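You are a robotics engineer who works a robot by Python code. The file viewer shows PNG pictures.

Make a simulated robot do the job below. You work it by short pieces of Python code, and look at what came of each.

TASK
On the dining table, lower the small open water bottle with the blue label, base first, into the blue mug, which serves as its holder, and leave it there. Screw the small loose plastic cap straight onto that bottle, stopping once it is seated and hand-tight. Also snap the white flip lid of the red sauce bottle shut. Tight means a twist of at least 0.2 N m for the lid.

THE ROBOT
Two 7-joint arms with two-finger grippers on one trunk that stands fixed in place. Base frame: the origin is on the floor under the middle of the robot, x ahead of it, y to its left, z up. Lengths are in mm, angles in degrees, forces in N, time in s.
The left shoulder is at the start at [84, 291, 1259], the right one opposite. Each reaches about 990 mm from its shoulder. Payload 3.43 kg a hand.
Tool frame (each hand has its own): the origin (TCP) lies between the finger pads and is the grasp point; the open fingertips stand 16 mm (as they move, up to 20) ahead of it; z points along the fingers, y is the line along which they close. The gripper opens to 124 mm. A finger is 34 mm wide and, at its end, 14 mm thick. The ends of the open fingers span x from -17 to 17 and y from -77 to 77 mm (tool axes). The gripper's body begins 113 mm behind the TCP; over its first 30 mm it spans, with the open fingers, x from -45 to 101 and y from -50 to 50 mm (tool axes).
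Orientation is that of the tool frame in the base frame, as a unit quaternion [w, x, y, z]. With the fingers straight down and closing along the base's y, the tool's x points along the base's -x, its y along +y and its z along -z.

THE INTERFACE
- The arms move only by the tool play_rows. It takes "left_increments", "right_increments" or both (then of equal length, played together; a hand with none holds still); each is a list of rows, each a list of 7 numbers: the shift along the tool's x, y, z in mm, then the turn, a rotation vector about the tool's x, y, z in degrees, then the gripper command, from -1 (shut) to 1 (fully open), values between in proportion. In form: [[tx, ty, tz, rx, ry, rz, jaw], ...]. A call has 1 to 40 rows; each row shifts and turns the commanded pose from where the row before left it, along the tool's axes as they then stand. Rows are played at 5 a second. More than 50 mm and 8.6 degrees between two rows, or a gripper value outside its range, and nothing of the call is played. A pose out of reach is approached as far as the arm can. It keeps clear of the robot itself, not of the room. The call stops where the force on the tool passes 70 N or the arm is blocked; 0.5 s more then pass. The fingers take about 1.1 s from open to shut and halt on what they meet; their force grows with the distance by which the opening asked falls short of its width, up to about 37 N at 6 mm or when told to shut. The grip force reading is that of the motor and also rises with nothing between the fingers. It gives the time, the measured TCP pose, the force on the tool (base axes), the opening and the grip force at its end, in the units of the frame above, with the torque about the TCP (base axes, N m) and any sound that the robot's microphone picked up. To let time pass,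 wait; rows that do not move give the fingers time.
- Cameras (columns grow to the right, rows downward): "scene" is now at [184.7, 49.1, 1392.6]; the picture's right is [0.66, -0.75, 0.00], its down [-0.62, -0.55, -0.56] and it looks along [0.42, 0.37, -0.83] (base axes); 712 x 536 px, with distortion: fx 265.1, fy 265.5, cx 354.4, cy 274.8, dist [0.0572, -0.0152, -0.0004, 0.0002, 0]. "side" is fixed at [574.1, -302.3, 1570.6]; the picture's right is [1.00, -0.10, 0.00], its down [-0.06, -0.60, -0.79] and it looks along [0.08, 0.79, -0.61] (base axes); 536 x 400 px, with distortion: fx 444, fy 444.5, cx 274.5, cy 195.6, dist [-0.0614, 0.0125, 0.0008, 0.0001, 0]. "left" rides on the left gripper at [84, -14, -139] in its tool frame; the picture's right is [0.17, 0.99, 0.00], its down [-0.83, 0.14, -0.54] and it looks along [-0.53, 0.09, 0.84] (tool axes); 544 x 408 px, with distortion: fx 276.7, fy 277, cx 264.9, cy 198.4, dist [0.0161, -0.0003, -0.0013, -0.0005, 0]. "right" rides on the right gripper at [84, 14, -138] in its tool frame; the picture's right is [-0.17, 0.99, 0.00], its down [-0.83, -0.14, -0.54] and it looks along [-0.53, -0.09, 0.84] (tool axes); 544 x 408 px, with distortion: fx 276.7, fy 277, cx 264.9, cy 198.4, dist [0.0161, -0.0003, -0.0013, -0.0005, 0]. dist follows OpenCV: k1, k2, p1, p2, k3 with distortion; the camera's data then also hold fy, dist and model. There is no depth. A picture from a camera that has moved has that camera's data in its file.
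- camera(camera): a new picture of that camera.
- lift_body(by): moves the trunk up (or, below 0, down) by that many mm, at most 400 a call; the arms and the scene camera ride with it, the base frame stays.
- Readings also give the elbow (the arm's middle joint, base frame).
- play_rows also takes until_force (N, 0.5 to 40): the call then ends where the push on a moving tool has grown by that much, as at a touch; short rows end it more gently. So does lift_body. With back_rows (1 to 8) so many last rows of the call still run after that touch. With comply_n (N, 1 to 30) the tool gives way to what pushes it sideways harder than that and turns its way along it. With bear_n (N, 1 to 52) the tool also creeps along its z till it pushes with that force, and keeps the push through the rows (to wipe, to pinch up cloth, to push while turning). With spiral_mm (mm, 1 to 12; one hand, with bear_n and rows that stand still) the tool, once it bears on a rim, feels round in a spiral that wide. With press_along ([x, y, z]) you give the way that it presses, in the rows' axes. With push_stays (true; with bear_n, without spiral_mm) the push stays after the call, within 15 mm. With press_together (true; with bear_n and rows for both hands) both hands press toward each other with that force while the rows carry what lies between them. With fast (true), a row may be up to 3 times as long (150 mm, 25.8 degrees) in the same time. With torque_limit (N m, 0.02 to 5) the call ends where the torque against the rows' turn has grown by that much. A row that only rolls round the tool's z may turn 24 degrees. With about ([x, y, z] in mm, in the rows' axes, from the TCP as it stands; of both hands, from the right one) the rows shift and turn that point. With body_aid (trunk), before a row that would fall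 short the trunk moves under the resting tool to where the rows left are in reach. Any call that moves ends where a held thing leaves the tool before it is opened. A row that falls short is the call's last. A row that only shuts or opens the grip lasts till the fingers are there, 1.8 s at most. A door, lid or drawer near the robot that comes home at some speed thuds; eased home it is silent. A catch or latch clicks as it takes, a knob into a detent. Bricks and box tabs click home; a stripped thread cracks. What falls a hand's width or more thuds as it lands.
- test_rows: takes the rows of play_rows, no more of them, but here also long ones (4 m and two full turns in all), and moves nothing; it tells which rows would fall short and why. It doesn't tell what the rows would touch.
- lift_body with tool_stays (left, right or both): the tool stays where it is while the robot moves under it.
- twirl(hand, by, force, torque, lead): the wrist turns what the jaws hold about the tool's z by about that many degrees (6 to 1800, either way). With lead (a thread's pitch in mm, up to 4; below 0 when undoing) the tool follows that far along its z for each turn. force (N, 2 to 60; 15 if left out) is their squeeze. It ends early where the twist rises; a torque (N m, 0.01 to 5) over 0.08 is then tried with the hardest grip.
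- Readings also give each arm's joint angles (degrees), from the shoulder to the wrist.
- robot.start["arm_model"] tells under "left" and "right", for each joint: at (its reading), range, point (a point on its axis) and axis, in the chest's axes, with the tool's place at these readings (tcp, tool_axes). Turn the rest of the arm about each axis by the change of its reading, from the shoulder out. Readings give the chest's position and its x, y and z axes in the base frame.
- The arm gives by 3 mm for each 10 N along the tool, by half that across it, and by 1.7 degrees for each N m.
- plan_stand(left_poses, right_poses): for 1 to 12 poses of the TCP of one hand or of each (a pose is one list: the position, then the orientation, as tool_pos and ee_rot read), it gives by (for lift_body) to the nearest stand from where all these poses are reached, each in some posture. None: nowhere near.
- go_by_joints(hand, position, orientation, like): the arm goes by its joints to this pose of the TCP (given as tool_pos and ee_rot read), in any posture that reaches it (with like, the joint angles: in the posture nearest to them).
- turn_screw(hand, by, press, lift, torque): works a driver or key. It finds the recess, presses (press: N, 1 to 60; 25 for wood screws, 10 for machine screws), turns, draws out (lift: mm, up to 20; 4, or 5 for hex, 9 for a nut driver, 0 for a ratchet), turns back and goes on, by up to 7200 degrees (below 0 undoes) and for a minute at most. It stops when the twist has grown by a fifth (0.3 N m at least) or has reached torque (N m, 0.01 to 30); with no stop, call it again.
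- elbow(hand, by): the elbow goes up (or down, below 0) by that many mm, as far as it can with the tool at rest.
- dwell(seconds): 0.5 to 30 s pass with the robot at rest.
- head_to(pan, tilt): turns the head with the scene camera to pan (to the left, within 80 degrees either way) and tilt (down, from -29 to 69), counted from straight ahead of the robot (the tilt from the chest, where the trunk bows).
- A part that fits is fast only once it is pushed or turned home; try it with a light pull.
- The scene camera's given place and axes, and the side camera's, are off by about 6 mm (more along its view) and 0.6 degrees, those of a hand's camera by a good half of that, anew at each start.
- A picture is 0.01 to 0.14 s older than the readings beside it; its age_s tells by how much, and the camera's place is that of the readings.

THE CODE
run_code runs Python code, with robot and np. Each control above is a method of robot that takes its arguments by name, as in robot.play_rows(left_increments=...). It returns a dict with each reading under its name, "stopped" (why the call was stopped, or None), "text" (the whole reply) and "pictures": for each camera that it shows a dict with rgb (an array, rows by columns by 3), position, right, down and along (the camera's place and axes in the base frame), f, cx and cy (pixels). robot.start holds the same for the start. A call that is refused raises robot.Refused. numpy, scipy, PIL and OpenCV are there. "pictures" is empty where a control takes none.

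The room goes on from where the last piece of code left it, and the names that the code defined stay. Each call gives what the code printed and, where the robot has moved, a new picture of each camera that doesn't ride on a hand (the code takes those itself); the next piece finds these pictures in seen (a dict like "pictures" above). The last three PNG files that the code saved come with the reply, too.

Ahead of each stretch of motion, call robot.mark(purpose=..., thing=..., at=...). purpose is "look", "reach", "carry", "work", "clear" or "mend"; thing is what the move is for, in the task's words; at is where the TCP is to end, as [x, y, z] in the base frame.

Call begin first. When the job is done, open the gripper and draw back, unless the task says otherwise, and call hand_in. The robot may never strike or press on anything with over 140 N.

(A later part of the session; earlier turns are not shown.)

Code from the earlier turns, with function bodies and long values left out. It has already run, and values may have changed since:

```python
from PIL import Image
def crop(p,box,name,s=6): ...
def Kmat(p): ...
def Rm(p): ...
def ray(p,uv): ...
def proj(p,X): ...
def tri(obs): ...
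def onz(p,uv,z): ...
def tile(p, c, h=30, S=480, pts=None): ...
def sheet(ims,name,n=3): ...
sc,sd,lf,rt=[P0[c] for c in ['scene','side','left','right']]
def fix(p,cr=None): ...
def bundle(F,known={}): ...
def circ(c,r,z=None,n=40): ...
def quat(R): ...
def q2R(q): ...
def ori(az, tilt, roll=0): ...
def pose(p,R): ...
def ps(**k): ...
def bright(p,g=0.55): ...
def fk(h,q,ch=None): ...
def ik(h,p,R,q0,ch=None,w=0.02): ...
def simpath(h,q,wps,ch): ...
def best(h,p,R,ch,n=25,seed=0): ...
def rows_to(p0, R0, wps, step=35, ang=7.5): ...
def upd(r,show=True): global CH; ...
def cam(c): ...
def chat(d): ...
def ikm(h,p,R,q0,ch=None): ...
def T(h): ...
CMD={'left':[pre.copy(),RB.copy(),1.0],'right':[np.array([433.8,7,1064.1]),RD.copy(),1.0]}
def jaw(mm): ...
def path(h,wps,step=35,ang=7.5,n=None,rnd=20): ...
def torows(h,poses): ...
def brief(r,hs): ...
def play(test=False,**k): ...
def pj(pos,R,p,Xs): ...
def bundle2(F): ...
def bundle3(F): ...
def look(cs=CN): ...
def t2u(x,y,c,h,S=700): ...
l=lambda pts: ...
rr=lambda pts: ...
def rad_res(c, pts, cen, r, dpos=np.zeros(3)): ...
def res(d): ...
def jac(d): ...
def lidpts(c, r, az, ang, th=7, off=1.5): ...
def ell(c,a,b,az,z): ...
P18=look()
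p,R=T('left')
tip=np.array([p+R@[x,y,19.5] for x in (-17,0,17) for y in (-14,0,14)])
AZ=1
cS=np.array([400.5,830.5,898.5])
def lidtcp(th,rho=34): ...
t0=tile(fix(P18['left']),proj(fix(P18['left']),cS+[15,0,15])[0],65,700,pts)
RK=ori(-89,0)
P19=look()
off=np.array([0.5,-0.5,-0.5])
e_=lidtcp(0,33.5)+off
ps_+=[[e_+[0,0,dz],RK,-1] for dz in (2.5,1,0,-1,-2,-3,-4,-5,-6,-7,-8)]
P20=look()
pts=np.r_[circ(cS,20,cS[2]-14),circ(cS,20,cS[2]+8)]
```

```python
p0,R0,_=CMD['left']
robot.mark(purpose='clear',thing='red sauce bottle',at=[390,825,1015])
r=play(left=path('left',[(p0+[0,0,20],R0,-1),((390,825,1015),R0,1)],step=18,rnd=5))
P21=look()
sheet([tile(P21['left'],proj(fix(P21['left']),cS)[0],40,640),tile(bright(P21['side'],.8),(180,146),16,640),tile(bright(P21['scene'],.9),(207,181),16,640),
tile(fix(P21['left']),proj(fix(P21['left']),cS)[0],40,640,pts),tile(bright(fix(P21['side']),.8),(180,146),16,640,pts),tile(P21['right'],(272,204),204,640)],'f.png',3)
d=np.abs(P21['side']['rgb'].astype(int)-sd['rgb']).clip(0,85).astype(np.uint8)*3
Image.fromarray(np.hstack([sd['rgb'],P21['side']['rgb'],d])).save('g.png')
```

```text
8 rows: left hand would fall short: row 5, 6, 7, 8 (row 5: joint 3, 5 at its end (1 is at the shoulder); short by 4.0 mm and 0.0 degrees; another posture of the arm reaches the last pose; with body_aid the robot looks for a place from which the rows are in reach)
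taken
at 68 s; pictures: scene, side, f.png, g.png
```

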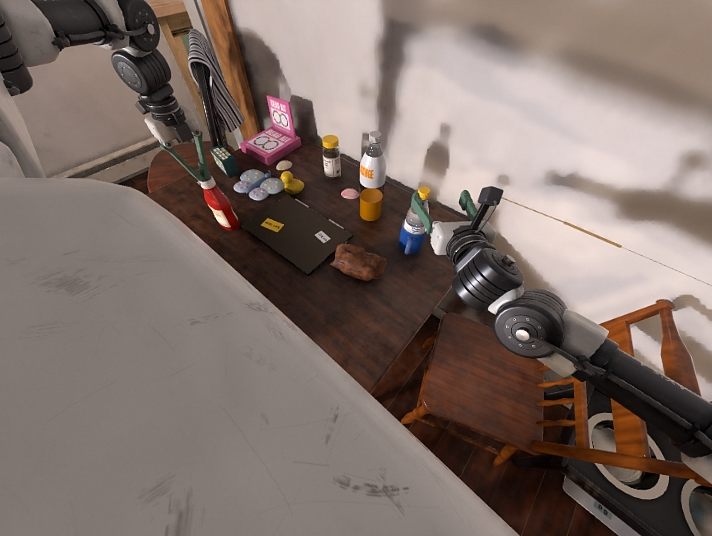

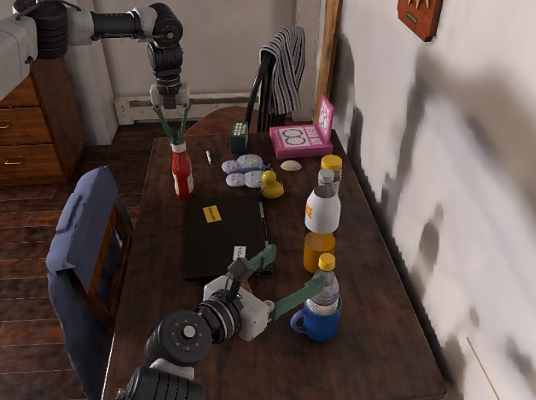

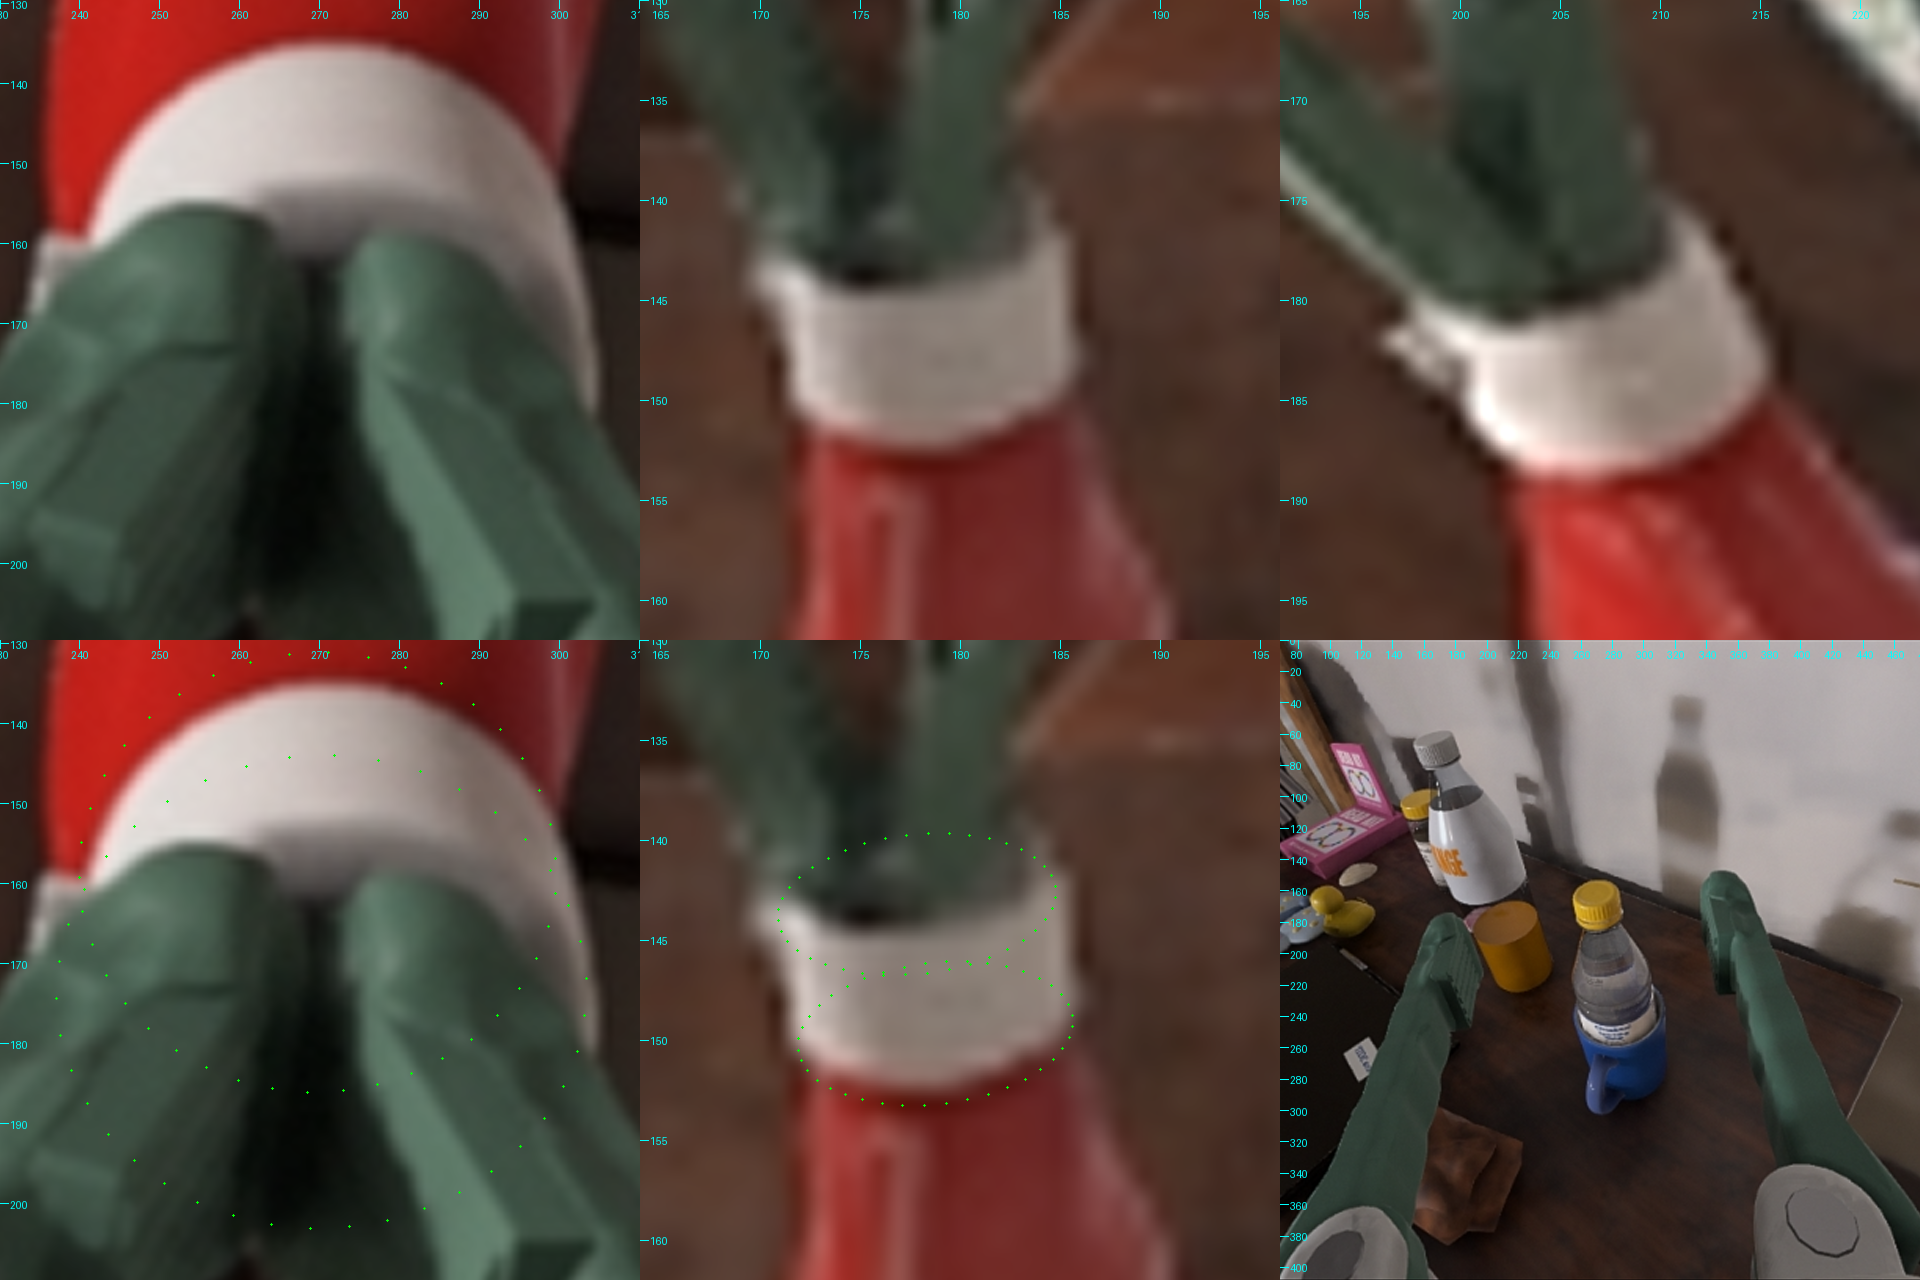

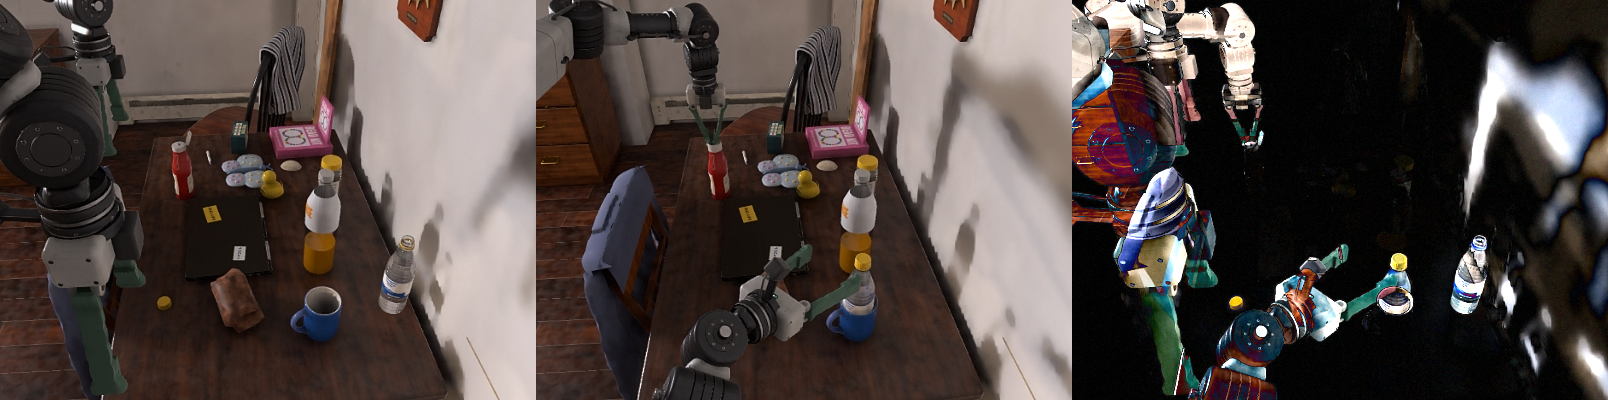

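```python
robot.mark(purpose='clear',thing='red sauce bottle',at=[480,760,1000])
r=play(left=path('left',[(p0+[0,0,25],R0,-1),((480,760,1000),R0,1)],step=20,rnd=6))
P21=look()
sheet([tile(P21['left'],proj(fix(P21['left']),cS)[0],40,640),tile(bright(P21['side'],.8),(180,146),16,640),tile(bright(P21['scene'],.9),(207,181),16,640)],'h.png',3)
```

```text
t 70.2 stopped None
  left {'tool_pos': [480.2, 757.6, 997.3], 'ee_rot': [-0.004, 0.7, 0.714, -0.002], 'force': [0.0, 0.1, 0.9], 'ft_torque': [0.0, 0.03, 0.0], 'finger_gap': 124.2, 'grasp_force': 0.0, 'joint angles': [150.0, 69.2, -133.0, 60.8, -83.8, 15.4, -10.4], 'elbow': [230.3, 642.4, 1340.5]}
  > left joints allow a turn about the tool's z of: [160.0, -180.0]
taken
at 70 s; pictures: scene, side, h.png
```

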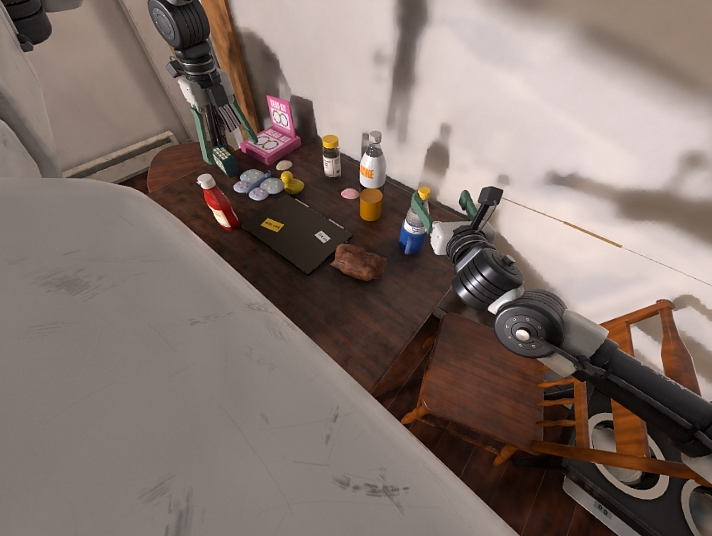

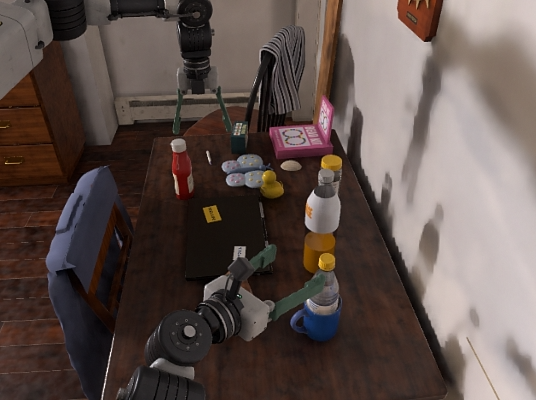

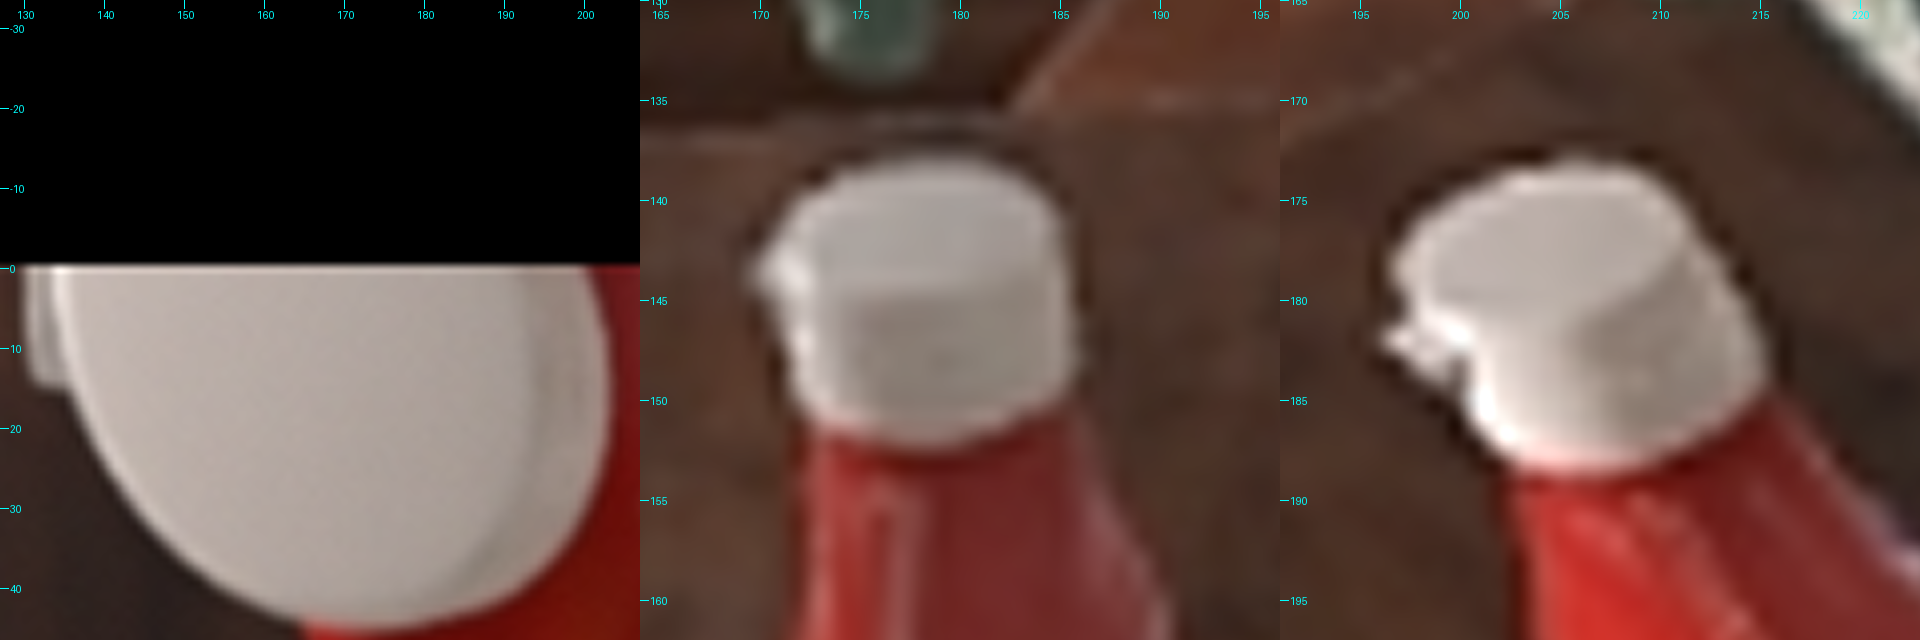

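Request:
hand_in()

```text
Handed in.
```

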